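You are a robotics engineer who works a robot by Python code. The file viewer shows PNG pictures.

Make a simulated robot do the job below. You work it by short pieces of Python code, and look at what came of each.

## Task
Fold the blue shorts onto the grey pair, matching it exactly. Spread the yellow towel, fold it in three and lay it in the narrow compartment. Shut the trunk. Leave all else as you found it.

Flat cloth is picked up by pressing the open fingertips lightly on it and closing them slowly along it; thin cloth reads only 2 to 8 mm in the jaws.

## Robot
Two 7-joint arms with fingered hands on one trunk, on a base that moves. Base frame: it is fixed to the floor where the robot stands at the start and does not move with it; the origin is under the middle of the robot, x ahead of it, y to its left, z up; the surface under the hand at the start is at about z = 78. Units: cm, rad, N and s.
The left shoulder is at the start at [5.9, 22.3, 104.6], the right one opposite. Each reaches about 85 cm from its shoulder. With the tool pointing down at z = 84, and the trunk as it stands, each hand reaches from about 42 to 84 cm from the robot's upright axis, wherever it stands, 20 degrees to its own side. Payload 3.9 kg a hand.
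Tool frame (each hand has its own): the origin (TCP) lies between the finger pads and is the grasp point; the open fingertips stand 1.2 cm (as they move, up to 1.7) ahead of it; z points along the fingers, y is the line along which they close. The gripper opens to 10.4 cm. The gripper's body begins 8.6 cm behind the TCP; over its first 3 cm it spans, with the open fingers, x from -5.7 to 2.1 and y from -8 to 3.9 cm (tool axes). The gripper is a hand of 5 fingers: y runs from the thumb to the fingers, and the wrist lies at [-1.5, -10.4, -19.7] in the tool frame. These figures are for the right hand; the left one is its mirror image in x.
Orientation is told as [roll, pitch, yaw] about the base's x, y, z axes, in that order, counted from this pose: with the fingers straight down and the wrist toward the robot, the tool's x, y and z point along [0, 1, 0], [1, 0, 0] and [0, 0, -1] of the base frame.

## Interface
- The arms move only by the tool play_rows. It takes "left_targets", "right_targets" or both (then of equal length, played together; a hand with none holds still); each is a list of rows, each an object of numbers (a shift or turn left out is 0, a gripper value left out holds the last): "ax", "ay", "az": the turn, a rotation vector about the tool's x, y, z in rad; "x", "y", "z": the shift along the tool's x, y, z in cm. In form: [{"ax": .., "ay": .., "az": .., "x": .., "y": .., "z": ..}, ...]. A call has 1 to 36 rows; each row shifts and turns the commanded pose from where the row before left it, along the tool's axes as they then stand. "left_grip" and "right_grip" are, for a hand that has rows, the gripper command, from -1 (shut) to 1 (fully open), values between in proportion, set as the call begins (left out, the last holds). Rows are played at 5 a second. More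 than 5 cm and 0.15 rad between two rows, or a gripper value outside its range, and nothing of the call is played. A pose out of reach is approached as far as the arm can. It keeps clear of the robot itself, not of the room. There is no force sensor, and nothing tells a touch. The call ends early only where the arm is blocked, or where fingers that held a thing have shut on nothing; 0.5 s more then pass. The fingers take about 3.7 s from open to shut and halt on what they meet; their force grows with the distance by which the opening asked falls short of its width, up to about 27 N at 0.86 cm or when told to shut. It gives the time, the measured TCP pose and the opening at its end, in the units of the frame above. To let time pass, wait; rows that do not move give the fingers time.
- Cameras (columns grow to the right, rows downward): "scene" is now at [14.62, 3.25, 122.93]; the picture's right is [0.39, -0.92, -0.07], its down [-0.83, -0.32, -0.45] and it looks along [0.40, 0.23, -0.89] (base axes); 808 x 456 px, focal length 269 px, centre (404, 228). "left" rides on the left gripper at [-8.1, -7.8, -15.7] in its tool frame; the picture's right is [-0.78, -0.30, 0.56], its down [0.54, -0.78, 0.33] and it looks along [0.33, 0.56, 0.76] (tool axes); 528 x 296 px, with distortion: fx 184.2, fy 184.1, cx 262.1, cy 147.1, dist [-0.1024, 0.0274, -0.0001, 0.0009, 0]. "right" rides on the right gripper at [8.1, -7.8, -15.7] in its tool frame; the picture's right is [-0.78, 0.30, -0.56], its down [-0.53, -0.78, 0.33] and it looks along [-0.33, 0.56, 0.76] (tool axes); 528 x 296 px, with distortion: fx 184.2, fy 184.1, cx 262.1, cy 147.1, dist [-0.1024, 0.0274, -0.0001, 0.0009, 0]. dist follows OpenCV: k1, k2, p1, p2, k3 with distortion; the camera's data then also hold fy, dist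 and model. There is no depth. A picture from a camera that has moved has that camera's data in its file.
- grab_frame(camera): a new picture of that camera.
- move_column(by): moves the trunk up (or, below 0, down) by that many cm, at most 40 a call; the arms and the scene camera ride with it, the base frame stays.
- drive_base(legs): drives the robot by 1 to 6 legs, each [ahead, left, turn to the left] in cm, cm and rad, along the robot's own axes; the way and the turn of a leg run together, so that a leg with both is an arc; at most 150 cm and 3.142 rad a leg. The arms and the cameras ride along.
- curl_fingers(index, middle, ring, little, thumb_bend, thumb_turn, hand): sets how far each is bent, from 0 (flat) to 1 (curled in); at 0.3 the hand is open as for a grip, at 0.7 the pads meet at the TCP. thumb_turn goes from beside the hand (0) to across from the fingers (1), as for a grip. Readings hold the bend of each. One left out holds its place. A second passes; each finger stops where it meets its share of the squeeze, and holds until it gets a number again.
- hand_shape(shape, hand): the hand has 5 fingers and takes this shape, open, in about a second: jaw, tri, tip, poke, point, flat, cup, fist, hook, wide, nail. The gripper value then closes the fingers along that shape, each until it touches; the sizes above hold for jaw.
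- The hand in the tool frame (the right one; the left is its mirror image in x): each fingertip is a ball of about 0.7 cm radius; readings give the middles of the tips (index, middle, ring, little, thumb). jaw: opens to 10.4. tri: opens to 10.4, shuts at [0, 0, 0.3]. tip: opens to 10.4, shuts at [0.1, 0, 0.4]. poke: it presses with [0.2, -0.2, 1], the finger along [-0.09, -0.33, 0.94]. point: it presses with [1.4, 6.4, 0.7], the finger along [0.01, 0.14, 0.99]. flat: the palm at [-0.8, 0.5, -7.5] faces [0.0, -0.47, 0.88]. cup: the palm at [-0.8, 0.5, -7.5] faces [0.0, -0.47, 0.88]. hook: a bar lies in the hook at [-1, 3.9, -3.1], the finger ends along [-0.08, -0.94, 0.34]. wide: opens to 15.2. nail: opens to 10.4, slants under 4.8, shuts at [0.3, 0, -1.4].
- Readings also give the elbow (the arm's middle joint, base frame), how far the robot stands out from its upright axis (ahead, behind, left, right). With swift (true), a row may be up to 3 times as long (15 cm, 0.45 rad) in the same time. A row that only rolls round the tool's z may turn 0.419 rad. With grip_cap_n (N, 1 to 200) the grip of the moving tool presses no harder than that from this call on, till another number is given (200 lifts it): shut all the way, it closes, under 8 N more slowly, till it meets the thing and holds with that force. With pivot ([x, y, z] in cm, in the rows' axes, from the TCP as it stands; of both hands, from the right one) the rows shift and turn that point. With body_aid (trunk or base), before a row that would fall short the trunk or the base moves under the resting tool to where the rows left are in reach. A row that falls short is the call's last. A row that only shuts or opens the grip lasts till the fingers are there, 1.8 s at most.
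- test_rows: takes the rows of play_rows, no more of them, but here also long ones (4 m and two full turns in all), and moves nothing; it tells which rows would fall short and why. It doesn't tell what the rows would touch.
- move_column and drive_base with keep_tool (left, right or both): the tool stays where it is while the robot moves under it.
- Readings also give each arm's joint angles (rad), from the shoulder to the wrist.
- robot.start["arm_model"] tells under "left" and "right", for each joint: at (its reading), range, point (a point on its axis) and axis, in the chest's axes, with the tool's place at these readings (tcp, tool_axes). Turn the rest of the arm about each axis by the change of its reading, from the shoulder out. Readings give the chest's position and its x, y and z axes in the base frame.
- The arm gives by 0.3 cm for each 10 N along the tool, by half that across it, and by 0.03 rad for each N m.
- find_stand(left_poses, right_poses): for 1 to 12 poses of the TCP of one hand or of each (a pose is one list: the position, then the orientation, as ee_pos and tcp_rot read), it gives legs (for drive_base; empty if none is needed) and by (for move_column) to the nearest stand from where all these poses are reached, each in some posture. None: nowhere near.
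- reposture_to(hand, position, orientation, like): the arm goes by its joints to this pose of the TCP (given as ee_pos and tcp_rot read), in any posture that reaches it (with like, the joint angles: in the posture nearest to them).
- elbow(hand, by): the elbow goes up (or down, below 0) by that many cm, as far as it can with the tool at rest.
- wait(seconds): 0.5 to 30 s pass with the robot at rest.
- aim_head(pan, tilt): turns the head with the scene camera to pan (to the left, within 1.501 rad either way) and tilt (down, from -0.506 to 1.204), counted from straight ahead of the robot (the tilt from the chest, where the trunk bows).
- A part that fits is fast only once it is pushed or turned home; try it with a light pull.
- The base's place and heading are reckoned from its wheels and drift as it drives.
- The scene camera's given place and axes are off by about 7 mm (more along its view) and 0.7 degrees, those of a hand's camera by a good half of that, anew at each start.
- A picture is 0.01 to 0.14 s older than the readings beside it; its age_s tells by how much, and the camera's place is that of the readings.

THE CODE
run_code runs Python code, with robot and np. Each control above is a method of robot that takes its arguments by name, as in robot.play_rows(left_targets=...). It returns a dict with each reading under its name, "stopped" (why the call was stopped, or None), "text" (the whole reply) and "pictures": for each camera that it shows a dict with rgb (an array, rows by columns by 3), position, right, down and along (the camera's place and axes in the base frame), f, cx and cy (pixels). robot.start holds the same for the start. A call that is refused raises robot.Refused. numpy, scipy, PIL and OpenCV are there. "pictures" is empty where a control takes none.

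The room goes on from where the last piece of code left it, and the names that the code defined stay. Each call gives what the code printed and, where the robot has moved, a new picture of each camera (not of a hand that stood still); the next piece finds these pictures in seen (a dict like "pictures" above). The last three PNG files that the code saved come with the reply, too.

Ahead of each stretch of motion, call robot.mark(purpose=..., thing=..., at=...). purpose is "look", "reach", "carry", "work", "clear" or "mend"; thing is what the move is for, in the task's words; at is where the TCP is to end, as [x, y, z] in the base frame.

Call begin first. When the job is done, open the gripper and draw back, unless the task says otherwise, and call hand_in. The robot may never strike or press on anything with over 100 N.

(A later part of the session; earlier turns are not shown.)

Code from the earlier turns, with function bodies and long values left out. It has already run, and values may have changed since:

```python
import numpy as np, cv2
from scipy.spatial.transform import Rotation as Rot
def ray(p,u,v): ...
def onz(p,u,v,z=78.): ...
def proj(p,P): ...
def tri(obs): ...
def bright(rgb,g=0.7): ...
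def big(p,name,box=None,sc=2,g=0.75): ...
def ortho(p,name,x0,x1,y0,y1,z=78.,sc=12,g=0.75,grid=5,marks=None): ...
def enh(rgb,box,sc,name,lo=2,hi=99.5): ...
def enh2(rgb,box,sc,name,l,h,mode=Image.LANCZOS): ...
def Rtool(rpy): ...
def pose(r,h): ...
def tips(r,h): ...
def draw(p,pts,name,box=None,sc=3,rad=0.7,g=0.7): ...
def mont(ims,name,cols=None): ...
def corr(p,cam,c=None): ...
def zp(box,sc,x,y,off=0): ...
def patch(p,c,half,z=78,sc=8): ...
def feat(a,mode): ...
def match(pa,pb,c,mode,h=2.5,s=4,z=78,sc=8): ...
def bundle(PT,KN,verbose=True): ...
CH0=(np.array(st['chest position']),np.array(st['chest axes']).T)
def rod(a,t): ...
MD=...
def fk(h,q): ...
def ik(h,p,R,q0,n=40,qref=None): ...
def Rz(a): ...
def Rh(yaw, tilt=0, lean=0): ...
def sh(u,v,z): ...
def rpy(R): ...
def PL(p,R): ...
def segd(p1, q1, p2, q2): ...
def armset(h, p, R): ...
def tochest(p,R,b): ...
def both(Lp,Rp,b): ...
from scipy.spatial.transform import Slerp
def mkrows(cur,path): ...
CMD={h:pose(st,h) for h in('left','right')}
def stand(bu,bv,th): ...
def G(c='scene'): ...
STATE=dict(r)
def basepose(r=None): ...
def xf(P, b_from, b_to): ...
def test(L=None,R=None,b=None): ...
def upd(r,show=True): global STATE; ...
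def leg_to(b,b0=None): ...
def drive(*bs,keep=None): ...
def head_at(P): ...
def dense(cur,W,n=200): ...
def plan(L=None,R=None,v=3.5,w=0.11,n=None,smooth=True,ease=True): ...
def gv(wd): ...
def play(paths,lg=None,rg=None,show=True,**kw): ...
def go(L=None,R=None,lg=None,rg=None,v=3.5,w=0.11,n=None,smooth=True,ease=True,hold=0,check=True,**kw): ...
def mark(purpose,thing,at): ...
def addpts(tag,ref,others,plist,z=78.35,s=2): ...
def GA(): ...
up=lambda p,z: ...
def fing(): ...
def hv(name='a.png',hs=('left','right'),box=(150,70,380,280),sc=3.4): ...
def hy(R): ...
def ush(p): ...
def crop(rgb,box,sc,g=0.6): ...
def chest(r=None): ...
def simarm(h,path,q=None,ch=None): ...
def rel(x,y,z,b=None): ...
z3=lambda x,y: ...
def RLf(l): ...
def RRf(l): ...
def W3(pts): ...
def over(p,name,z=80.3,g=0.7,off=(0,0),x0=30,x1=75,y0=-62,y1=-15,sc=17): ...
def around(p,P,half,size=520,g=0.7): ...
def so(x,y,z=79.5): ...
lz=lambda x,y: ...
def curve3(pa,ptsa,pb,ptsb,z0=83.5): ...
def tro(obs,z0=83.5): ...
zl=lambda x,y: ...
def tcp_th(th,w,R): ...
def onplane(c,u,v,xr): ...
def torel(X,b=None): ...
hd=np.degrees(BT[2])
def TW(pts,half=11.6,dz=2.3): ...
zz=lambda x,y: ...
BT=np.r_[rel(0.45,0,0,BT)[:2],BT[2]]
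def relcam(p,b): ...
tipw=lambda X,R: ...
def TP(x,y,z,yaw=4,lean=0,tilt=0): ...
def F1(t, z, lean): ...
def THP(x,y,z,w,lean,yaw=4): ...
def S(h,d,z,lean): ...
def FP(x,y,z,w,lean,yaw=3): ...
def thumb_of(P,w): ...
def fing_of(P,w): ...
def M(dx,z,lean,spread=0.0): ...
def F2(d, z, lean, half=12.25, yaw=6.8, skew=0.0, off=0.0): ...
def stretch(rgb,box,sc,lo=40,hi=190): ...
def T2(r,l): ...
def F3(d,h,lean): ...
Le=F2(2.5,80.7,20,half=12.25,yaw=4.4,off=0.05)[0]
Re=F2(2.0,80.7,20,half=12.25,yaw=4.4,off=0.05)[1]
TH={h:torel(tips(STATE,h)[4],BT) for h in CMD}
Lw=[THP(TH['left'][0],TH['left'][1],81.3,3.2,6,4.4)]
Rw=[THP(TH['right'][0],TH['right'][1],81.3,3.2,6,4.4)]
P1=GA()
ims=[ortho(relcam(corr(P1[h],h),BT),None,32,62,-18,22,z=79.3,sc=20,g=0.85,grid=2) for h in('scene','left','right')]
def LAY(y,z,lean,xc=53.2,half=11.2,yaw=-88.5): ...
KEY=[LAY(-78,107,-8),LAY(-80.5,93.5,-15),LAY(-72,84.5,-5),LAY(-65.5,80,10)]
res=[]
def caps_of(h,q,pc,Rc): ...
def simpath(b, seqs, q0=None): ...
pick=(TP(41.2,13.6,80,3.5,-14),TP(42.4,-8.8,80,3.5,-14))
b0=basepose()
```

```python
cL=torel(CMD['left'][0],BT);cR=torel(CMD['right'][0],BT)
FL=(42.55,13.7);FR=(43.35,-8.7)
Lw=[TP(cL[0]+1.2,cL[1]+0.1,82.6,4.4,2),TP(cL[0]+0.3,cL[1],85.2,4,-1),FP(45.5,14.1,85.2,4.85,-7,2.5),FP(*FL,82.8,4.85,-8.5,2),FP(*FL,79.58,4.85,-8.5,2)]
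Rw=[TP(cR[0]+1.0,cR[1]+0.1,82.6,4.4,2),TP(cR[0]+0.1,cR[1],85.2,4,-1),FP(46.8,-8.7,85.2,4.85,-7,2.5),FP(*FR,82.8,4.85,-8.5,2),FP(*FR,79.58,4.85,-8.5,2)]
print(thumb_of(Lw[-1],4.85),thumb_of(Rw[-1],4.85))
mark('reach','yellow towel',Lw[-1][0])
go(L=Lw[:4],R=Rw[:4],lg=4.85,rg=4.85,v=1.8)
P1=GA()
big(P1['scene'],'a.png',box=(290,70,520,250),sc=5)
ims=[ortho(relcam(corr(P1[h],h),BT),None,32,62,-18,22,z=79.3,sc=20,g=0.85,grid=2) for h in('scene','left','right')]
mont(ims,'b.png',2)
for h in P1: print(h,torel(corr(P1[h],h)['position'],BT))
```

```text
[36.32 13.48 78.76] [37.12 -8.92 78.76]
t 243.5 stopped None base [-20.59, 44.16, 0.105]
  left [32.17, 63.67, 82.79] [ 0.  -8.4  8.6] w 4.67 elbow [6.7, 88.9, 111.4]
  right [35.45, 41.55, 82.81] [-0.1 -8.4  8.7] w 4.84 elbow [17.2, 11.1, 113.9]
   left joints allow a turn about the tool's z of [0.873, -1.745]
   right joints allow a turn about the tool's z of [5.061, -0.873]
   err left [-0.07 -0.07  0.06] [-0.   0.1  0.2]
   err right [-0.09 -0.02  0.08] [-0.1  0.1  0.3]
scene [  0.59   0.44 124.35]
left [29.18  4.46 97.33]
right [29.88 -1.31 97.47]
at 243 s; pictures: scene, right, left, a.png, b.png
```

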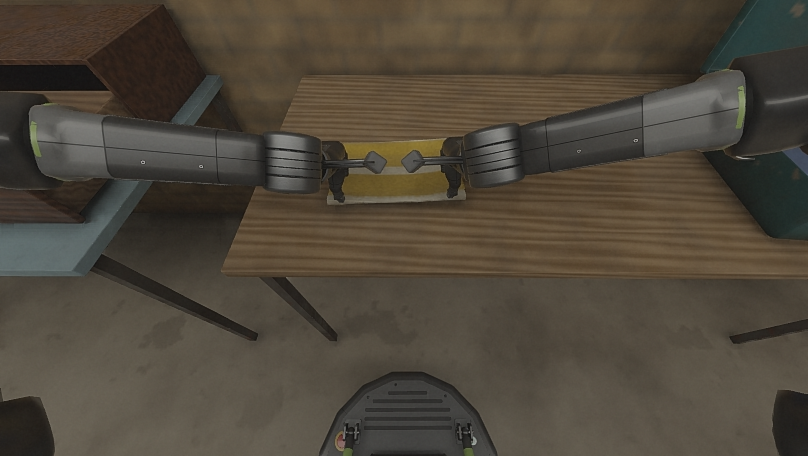

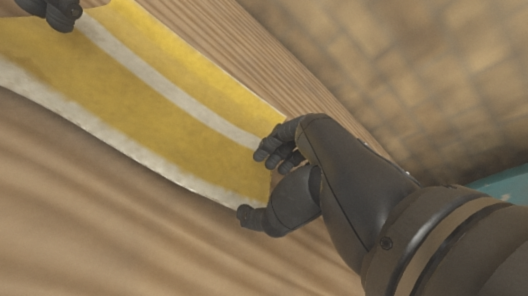

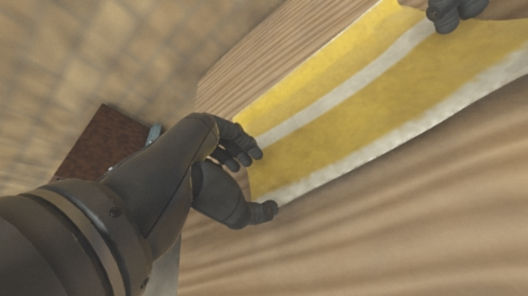

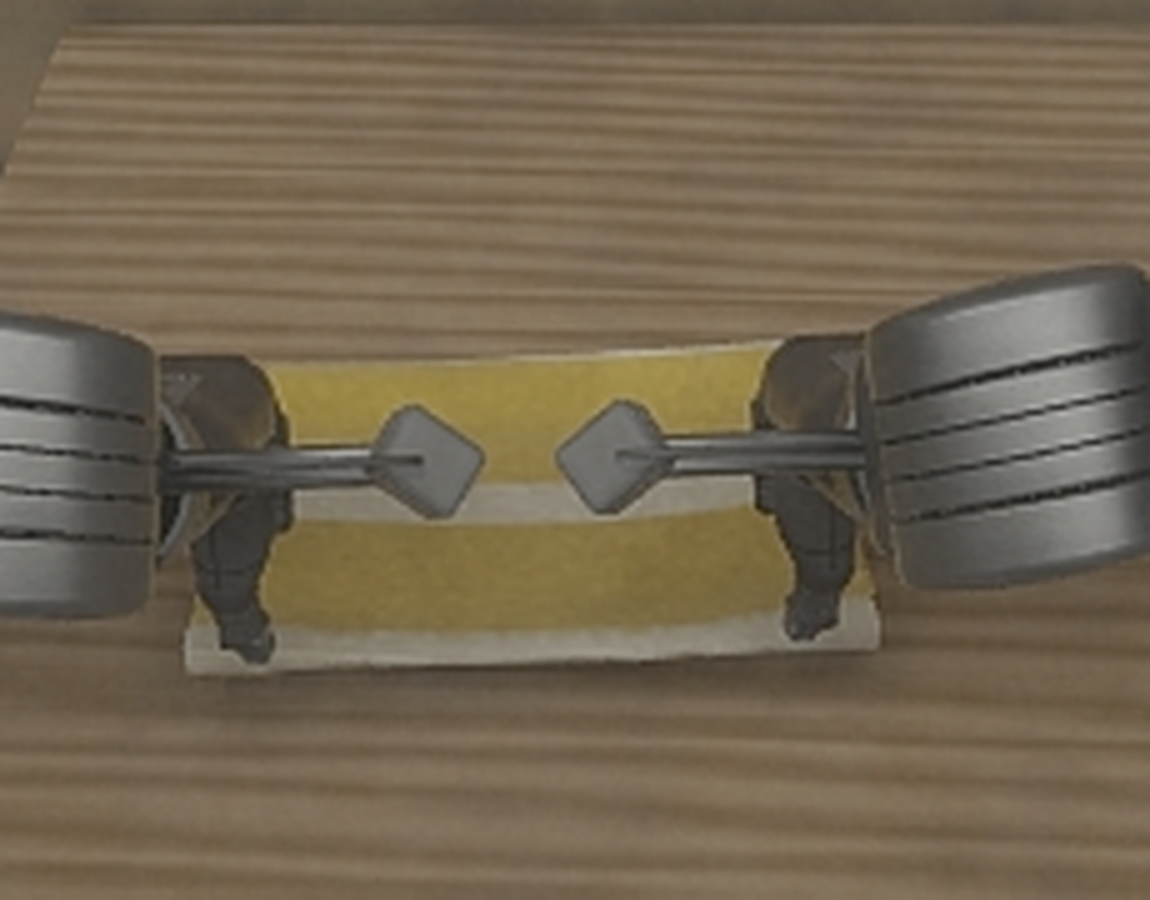

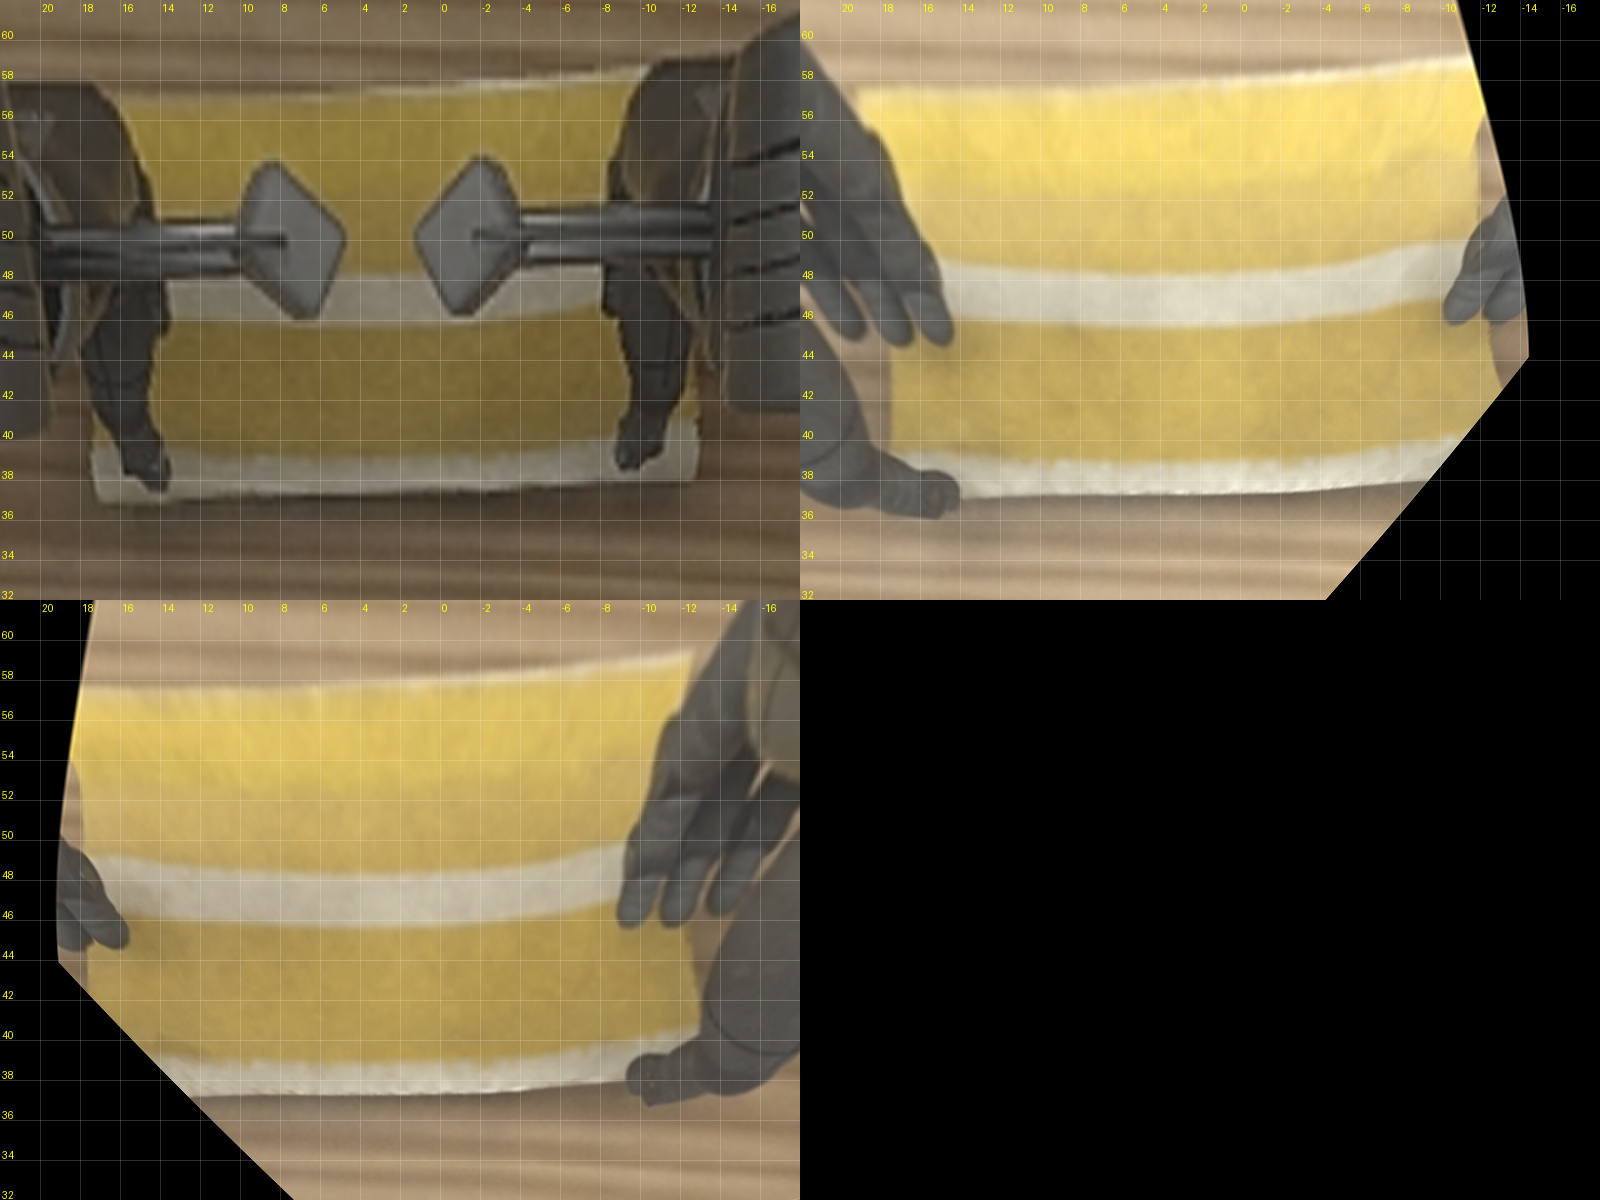

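```python
FL=(42.25,13.7);FR=(43.1,-8.7)
go(L=[FP(*FL,79.58,4.85,-8.5,2)],R=[FP(*FR,79.58,4.85,-8.5,2)],v=1.2,hold=1)
for h in CMD: print(h,np.array([torel(t,BT) for t in tips(STATE,h)]).round(2))
hv('c.png')
```

```text
t 244.8 stopped None base [-20.59, 44.16, 0.105]
  left [31.93, 63.67, 79.72] [ 0.  -8.5  8.6] w 4.74 elbow [7.29, 88.8, 109.4]
  right [35.19, 41.57, 79.71] [-0.1 -8.6  8.7] w 4.88 elbow [17.9, 11.5, 111.8]
   left joints allow a turn about the tool's z of [0.873, -1.745]
   right joints allow a turn about the tool's z of [5.236, -0.873]
   err left [-0.02 -0.03  0.21] [-0.   0.   0.2]
   err right [-0.1   0.03  0.2 ] [-0.1 -0.1  0.3]
left [[42.29 13.09 79.78]
 [42.19 14.81 79.77]
 [42.12 16.41 80.19]
 [41.96 17.94 81.38]
 [35.92 13.41 78.99]]
right [[ 42.96  -8.05  79.82]
 [ 42.92  -9.82  79.8 ]
 [ 43.02 -11.32  80.16]
 [ 43.05 -12.9   81.4 ]
 [ 36.73  -8.9   78.89]]
at 245 s; pictures: scene, right, left, c.png
```

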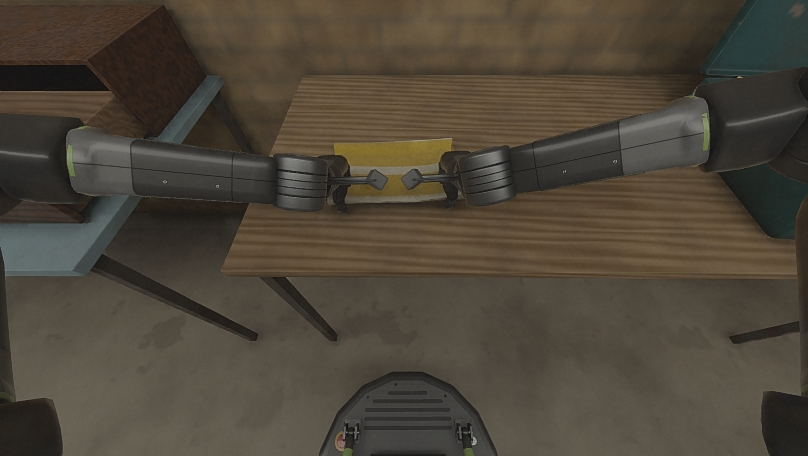

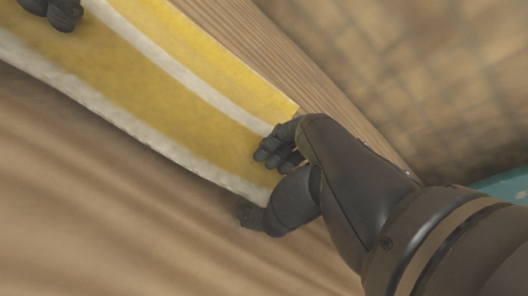

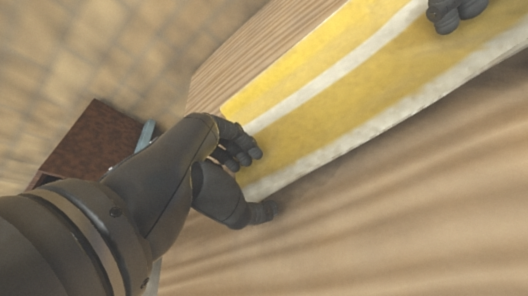

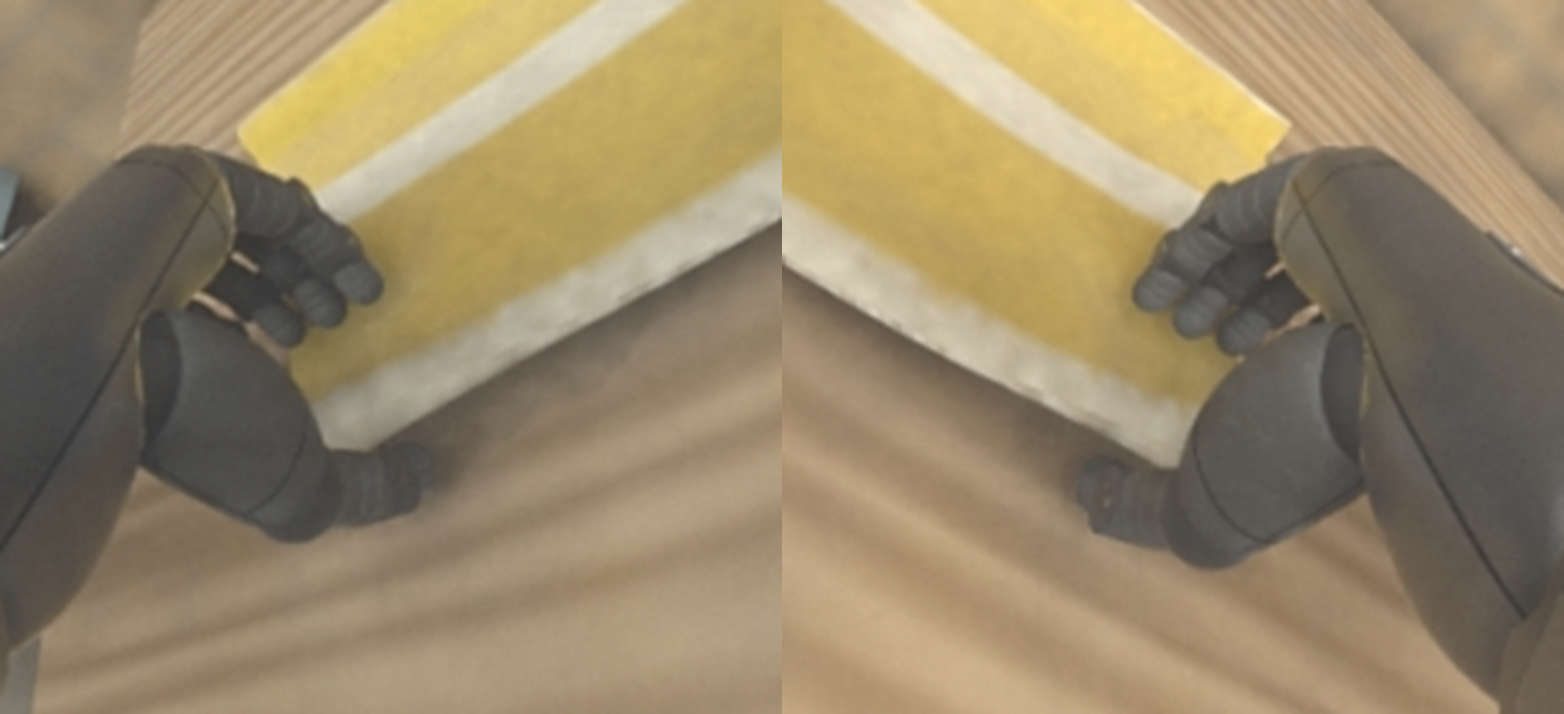

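```python
Lw=[FP(42.1,13.7,79.6,2.8,-11.5,2),FP(41.9,13.69,79.64,0.8,-16,2)]
Rw=[FP(42.95,-8.7,79.6,2.8,-11.5,2),FP(42.75,-8.71,79.64,0.8,-16,2)]
go(L=Lw,R=Rw,lg=0,rg=0,n=8,ease=False,hold=4)
for h in CMD: print(h,STATE[h+'_bend'],np.array([torel(t,BT) for t in tips(STATE,h)]).round(2))
hv('c.png')
P1=GA()
big(P1['scene'],'a.png',box=(290,70,520,250),sc=5)
```

```text
t 247.7 stopped None base [-20.59, 44.16, 0.105]
  left [33.52, 63.93, 79.96] [ -0.1 -16.2   8.5] w 0.09 elbow [7.5, 88.7, 108.6]
  right [36.77, 41.85, 80.03] [ -0.1 -16.1   8.6] w 0.0 elbow [18.2, 11.8, 111.0]
   left joints allow a turn about the tool's z of [1.047, -1.745]
   right joints allow a turn about the tool's z of [5.236, -1.047]
   err left [-0.04 -0.01  0.24] [-0.1 -0.2  0. ]
   err right [-0.14  0.07  0.31] [-0.1 -0.1  0.1]
left [0.67, 0.68, 0.71, 0.71, 0.69, 1.0] [[41.84 12.81 79.75]
 [41.56 14.7  79.87]
 [40.83 16.42 80.02]
 [40.56 17.84 81.28]
 [39.82 13.41 79.36]]
right [0.7, 0.71, 0.72, 0.72, 0.69, 1.0] [[ 41.69  -8.02  79.73]
 [ 41.96  -9.71  79.88]
 [ 41.52 -11.46  80.04]
 [ 41.34 -13.    81.16]
 [ 40.19  -8.59  79.27]]
at 248 s; pictures: scene, right, left, c.png, a.png
```

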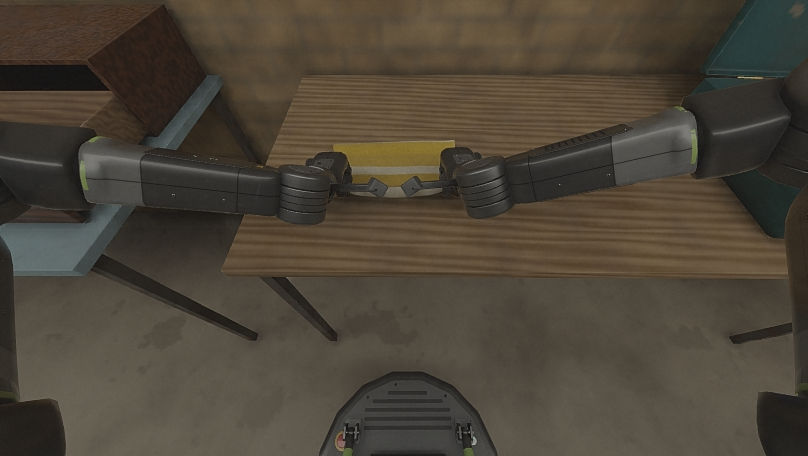

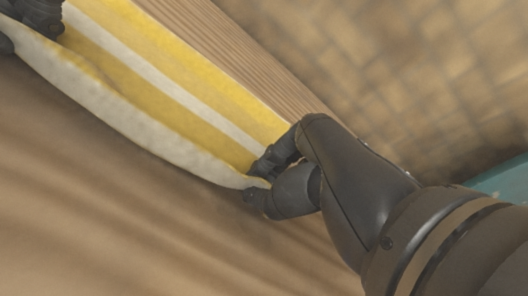

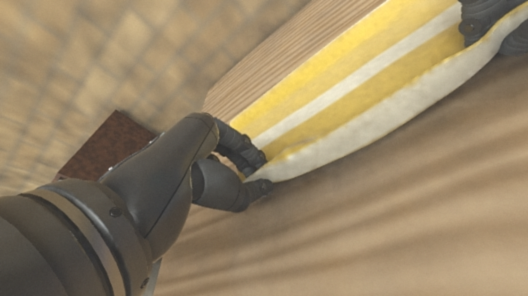

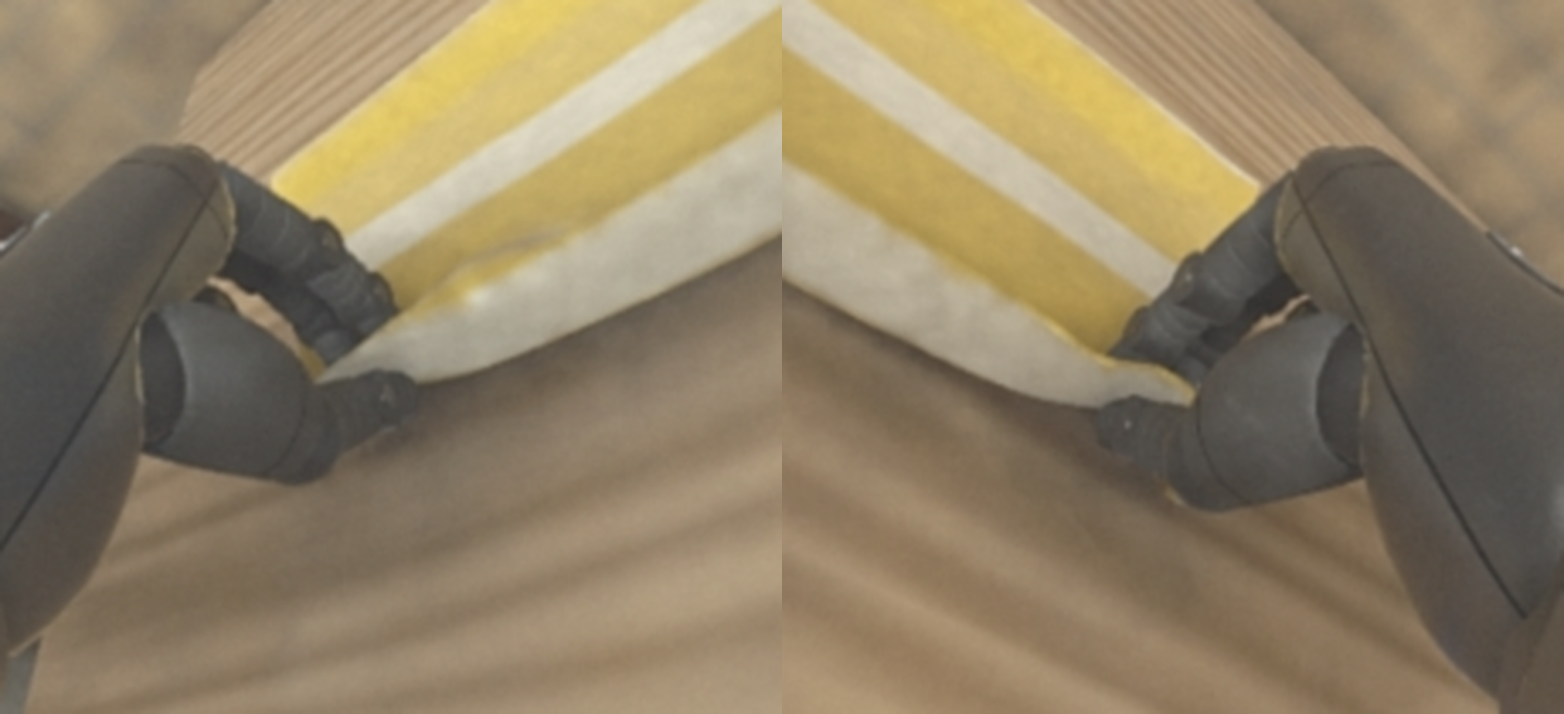

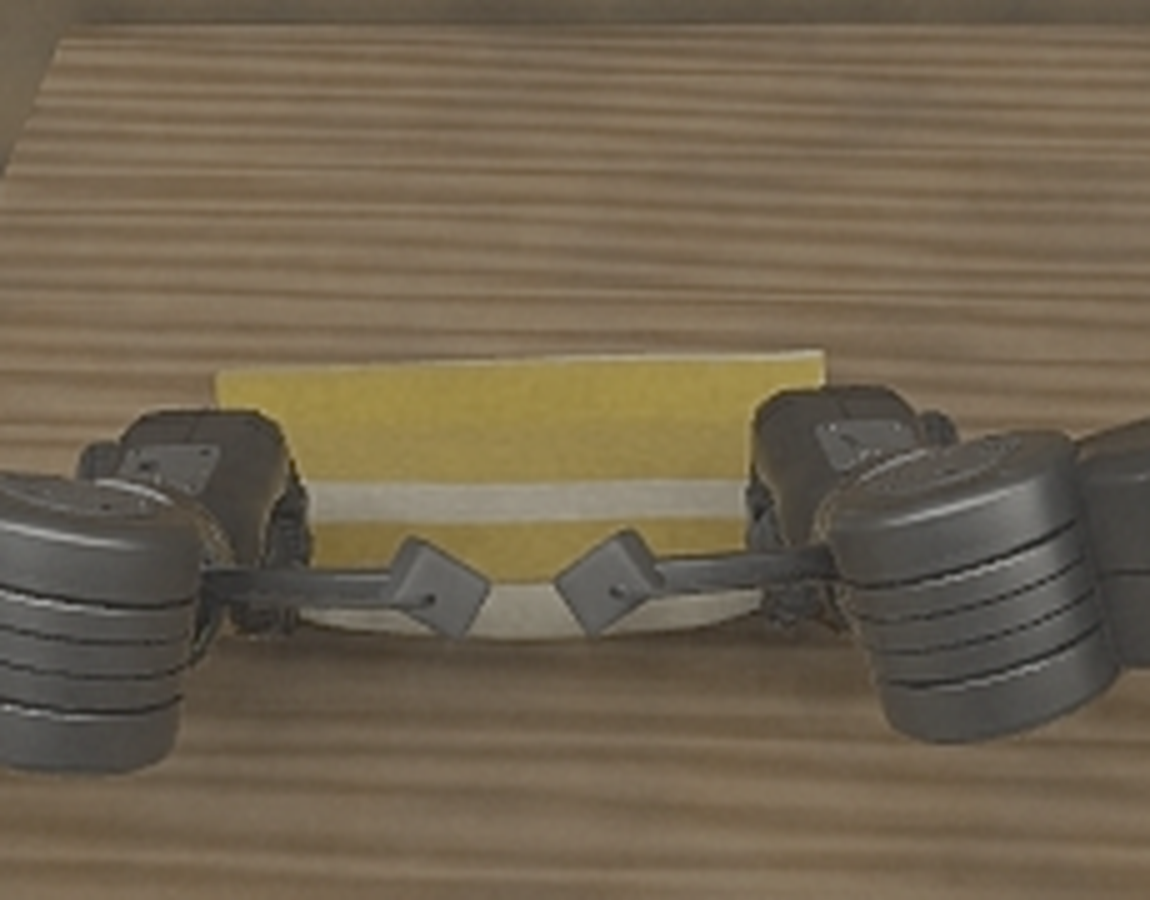

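```python
def PAIR(c,yaw,lean,half=11.3):
    a=np.radians(yaw); u=np.array([-np.sin(a),np.cos(a),0]); c=np.array(c,float)
    return (c+half*u,Rh(yaw,0,lean)),(c-half*u,Rh(yaw,0,lean))
c0=(CMD['left'][0]+CMD['right'][0])/2; y0=hd+2.1
B2=np.array([4,-47,np.radians(-42)])
cE=xf((np.array([53.2,-77,107.5]),np.eye(3)),B2,basepose())[0]; yE=-88.5+42+np.degrees(basepose()[2])
print(c0,cE,torel(cE,BT),yE)
fw=Rz(np.radians(y0))@np.array([1.,0,0])
W=[PAIR(c0+[0,0,4]+0.3*fw,y0,-14),PAIR(c0+[0,0,12]+3.5*fw,y0,-9),PAIR(c0+[0,0,19.5]+6*fw,y0,-6)]
mark('carry','yellow towel',[64.5,-66,80])
go(L=[w[0] for w in W],R=[w[1] for w in W],v=2.2,w=0.06)
P1=GA()
big(P1['scene'],'a.png',box=(270,20,540,240),sc=4)
mont([crop(P1[h]['rgb'],(150,0,528,296) if h=='left' else (0,0,378,296),2.3,0.85) for h in('left','right')],'c.png',2)
```

```text
[35.23 52.86 79.72] [ 34.62  60.66 107.5 ] [ 41.4   10.27 107.5 ] -40.483943151126354
t 251.6 stopped None base [-20.59, 44.16, 0.105]
  left [39.42, 64.88, 99.25] [ 0.1 -6.1  8.6] w 0.03 elbow [5.9, 86.5, 118.4]
  right [42.84, 42.57, 99.29] [ 0.  -6.1  8.5] w 0.0 elbow [15.1, 13.2, 120.6]
   left joints allow a turn about the tool's z of [2.269, -2.094]
   right joints allow a turn about the tool's z of [1.92, -0.698]
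   err left [-0.07 -0.05  0.03] [ 0.1 -0.1  0.1]
   err right [-0.   -0.    0.07] [ 0.  -0.1 -0. ]
at 252 s; pictures: scene, right, left, a.png, c.png
```

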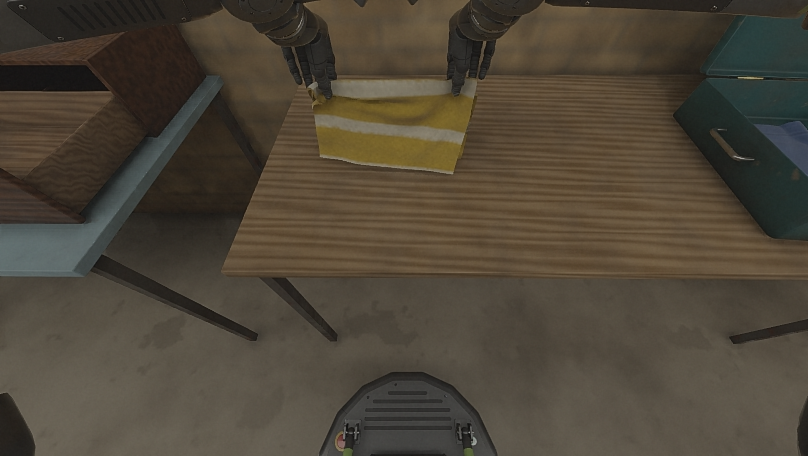

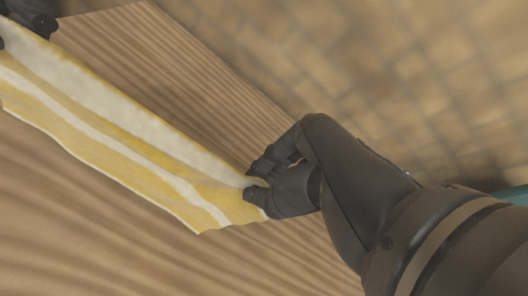

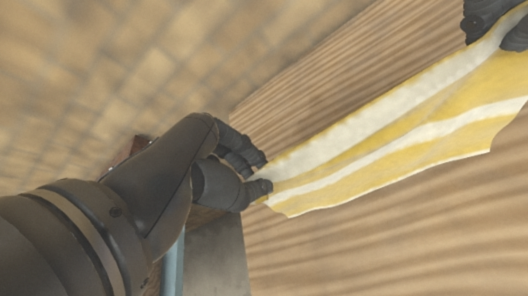

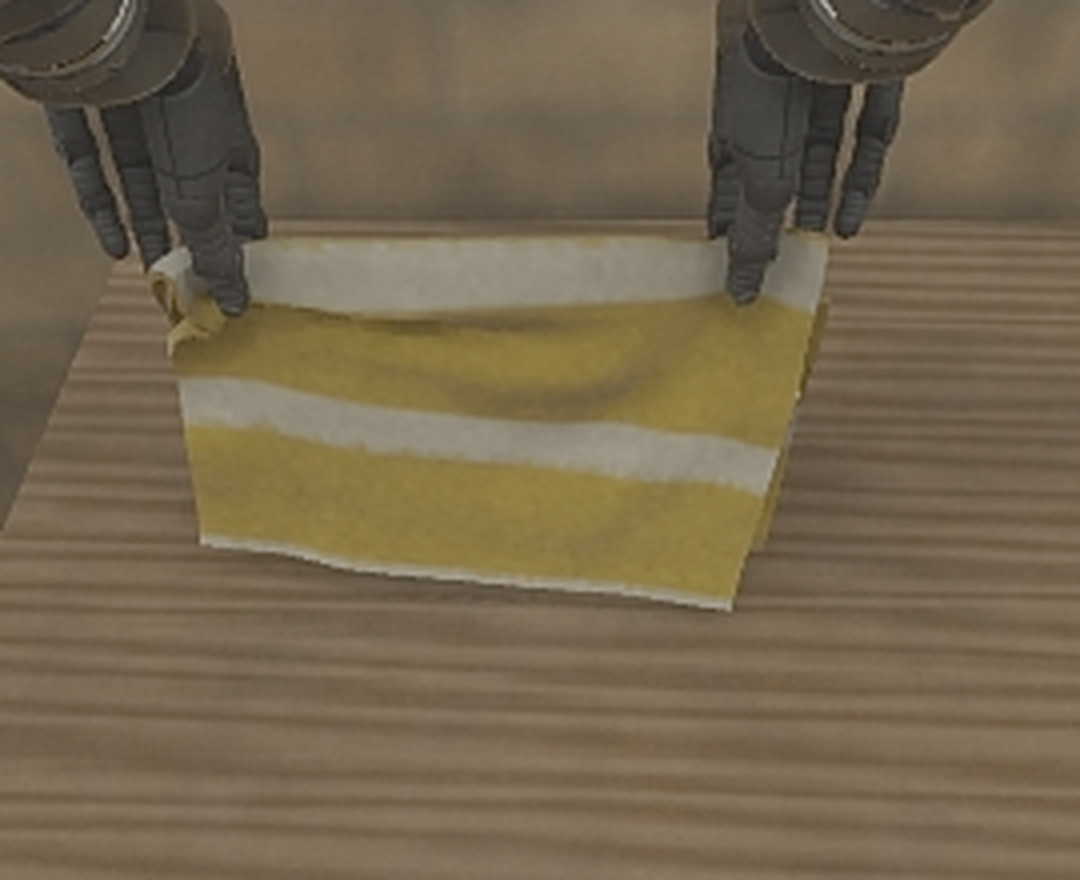

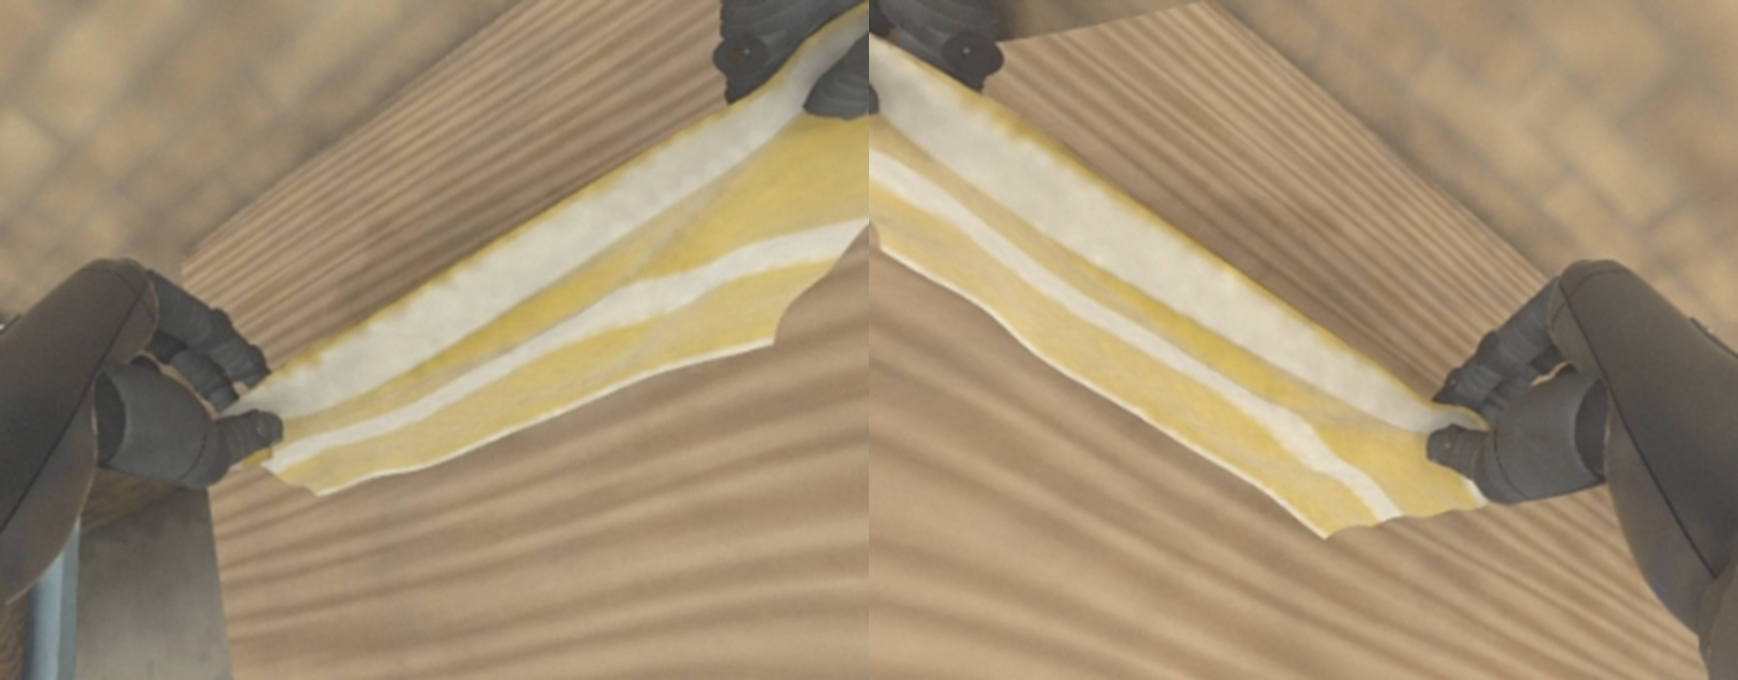

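```python
avg={h:np.mean([G(h)['rgb'].astype(float) for _ in range(3)],0) for h in('scene','left','right')}
mont([stretch(avg['scene'],(295,70,355,130),13,20,150),stretch(avg['scene'],(440,65,500,125),13,20,150)],'a.png')
cl=relcam(corr(P1['left'],'left'),BT);cr=relcam(corr(P1['right'],'right'),BT);cs=relcam(corr(P1['scene'],'scene'),BT)
S_=lambda u,v:(cs,270+u/4-.5,20+v/4-.5); L_=lambda u,v:(cl,150+u/2.3-.5,v/2.3-.5); R_=lambda u,v:(cr,(u-869)/2.3-.5,v/2.3-.5)
for n,o in [('hem left',[S_(202,545),L_(318,495),R_(881,248)]),('hem right',[S_(732,611),L_(773,344),R_(1326,540)]),('s5 low right',[S_(764,493),R_(1380,522)]),('s5 up right',[S_(778,449),R_(1402,517)]),('s5 up left',[S_(180,377),L_(262,463)]),('s5 low left',[S_(189,424),L_(274,473)]),('s4 low right',[S_(814,311),R_(1478,503)])]:
    X,e=tri(o);print(n,X.round(1),e)
for h in CMD: print(h,np.array([torel(t,BT) for t in tips(STATE,h)]).round(2))
```

```text
hem left [46.6 18.9 84.3] [array([-0.2, -0.3]), array([-0.1,  0.8]), array([2.4, 0.3])]
hem right [ 44.4 -10.3  81.1] [array([-0.,  0.]), array([1.7, 0.7]), array([ 0.2, -1.1])]
s5 low right [ 45.1 -10.9  88.7] [array([-0.,  0.]), array([0.1, 0. ])]
s5 up right [ 45.2 -11.2  91.2] [array([-0.3,  0.1]), array([0.4, 0.1])]
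s5 up left [46.5 17.1 94.4] [array([0.6, 0.3]), array([-0.8,  0.2])]
s5 low left [46.6 17.6 91.9] [array([-0.7, -0.3]), array([ 0.9, -0.2])]
s4 low right [ 45.1 -11.5  98.2] [array([-0.3,  0.2]), array([0.5, 0.1])]
left [[ 47.75  13.1   98.84]
 [ 47.31  15.16  98.96]
 [ 46.7   16.68  99.15]
 [ 46.63  18.18 100.52]
 [ 45.83  13.58  98.86]]
right [[ 47.97  -7.87  98.93]
 [ 47.86  -9.66  98.97]
 [ 47.63 -11.43  99.3 ]
 [ 47.65 -12.96 100.44]
 [ 46.26  -8.62  98.82]]
at 252 s; pictures: a.png
```

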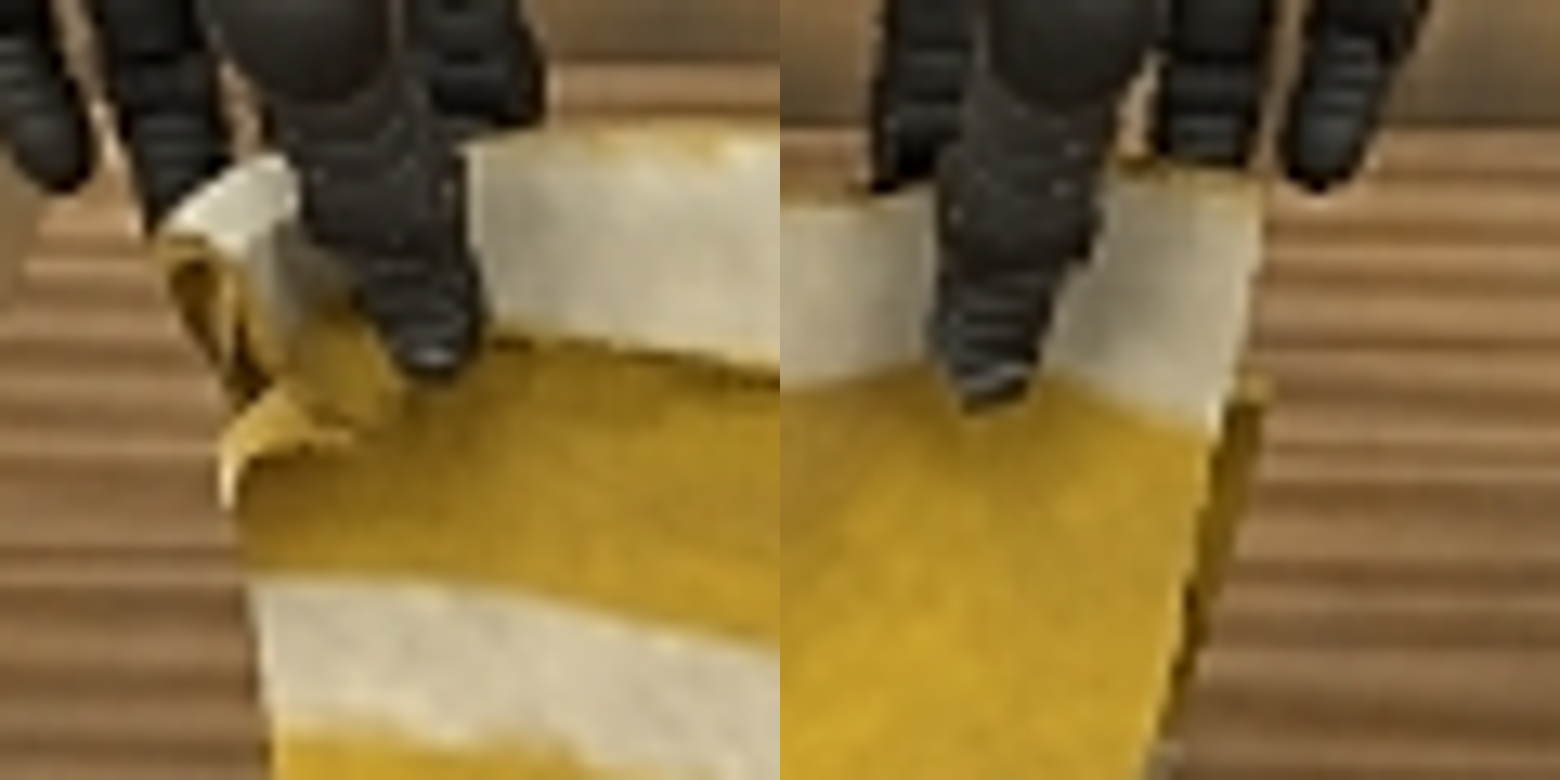

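```python
c1=(CMD['left'][0]+CMD['right'][0])/2
cE=xf((np.array([53.2,-76,109.5]),np.eye(3)),B2,basepose())[0]
def mix(t,tz): 
    c=c1*(1-t)+cE*t; c[2]=c1[2]*(1-tz)+cE[2]*tz; return PAIR(c,y0*(1-t)+yE*t,-6+2*t)
W=[mix(0.1,0.3),mix(0.3,0.65),mix(0.55,0.9),mix(0.8,1),mix(1,1)]
print(test([w[0] for w in W],[w[1] for w in W]))
K2=[PAIR([53.2,-79,97],-88.5,-12),PAIR([53.2,-78,91],-88.5,-12),PAIR([53.2,-72,84.5],-88.5,-3),PAIR([53.2,-65.5,80.2],-88.5,10)]
LL=[w[0] for w in W]+[xf(k[0],B2,basepose()) for k in K2];RR=[w[1] for w in W]+[xf(k[1],B2,basepose()) for k in K2]
print(test(LL,RR))
for i,h in enumerate(('left','right')):
    P=plan(**{'L' if h=='left' else 'R':[w[i] for w in W]})[h]
    o=simarm(h,P); print(h,o[-1][0].round(2),o[-1][1].round(1),round(max(x[2] for x in o),3))
```

```text
every row is in reach
every row is in reach
left [ 2.17  0.62 -1.56  1.06  1.99 -1.28 -0.32] [  6.6  86.9 116.5] 0.0
right [ 2.6  -0.1  -1.87  1.33 -1.29  1.82 -1.14] [  8.9  30.  129.1] 0.0
at 252 s; pictures: scene
```

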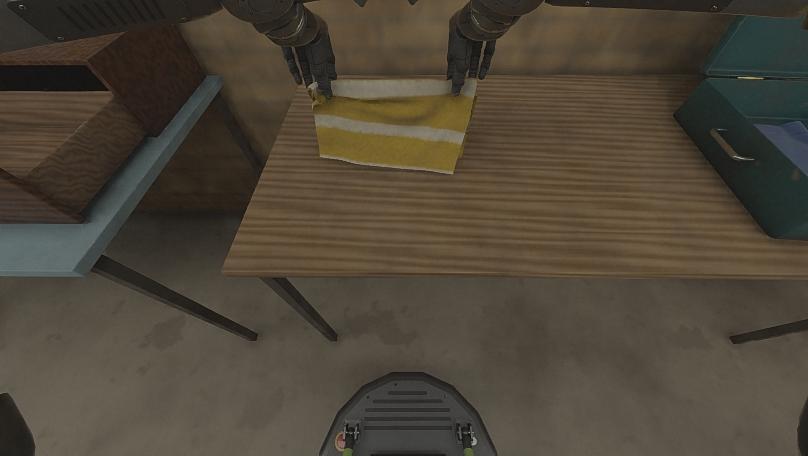

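```python
mark('carry','yellow towel',[64.5,-66,80])
upd(robot.move_column(by=10.0))
for h in CMD: CMD[h]=pose(STATE,h)
print(STATE['chest position'],STATE['chest axes'],STATE['stands out'])
assert STATE['left_ee_pos'][2]>108.5 and STATE['right_ee_pos'][2]>108.5
r=drive([-11,-5,np.radians(-15)],B2)
P2=GA()
big(P2['scene'],'a.png',sc=2)
mont([crop(P2[h]['rgb'],(0,0,528,296),1.8,0.85) for h in('left','right')],'c.png',1)
```

```text
t 254.1 stopped None base [-20.59, 44.16, 0.105]
  left [39.6, 64.88, 109.11] [ 0.1 -5.9  8.6] w 0.03 elbow [7.39, 84.5, 116.1]
  right [42.94, 42.57, 109.16] [-0.1 -5.8  8.6] w 0.0 elbow [14.6, 13.5, 125.5]
[-21.46, 44.2, 115.83] [[0.9928, 0.1059, -0.055], [-0.1061, 0.9944, -0.0002], [0.0547, 0.0061, 0.9985]] [67.0, 38.0, 45.0, 41.0]
t 260.2 stopped None base [3.45, -44.79, -0.732]
  left [59.11, -75.49, 109.24] [  0.1  -6.  -39.4] w 0.0 elbow [52.3, -38.4, 116.1]
  right [44.76, -92.88, 109.3] [  0.   -5.9 -39.5] w 0.0 elbow [4.2, -91.3, 125.6]
at 261 s; pictures: scene, right, left, a.png, c.png
```

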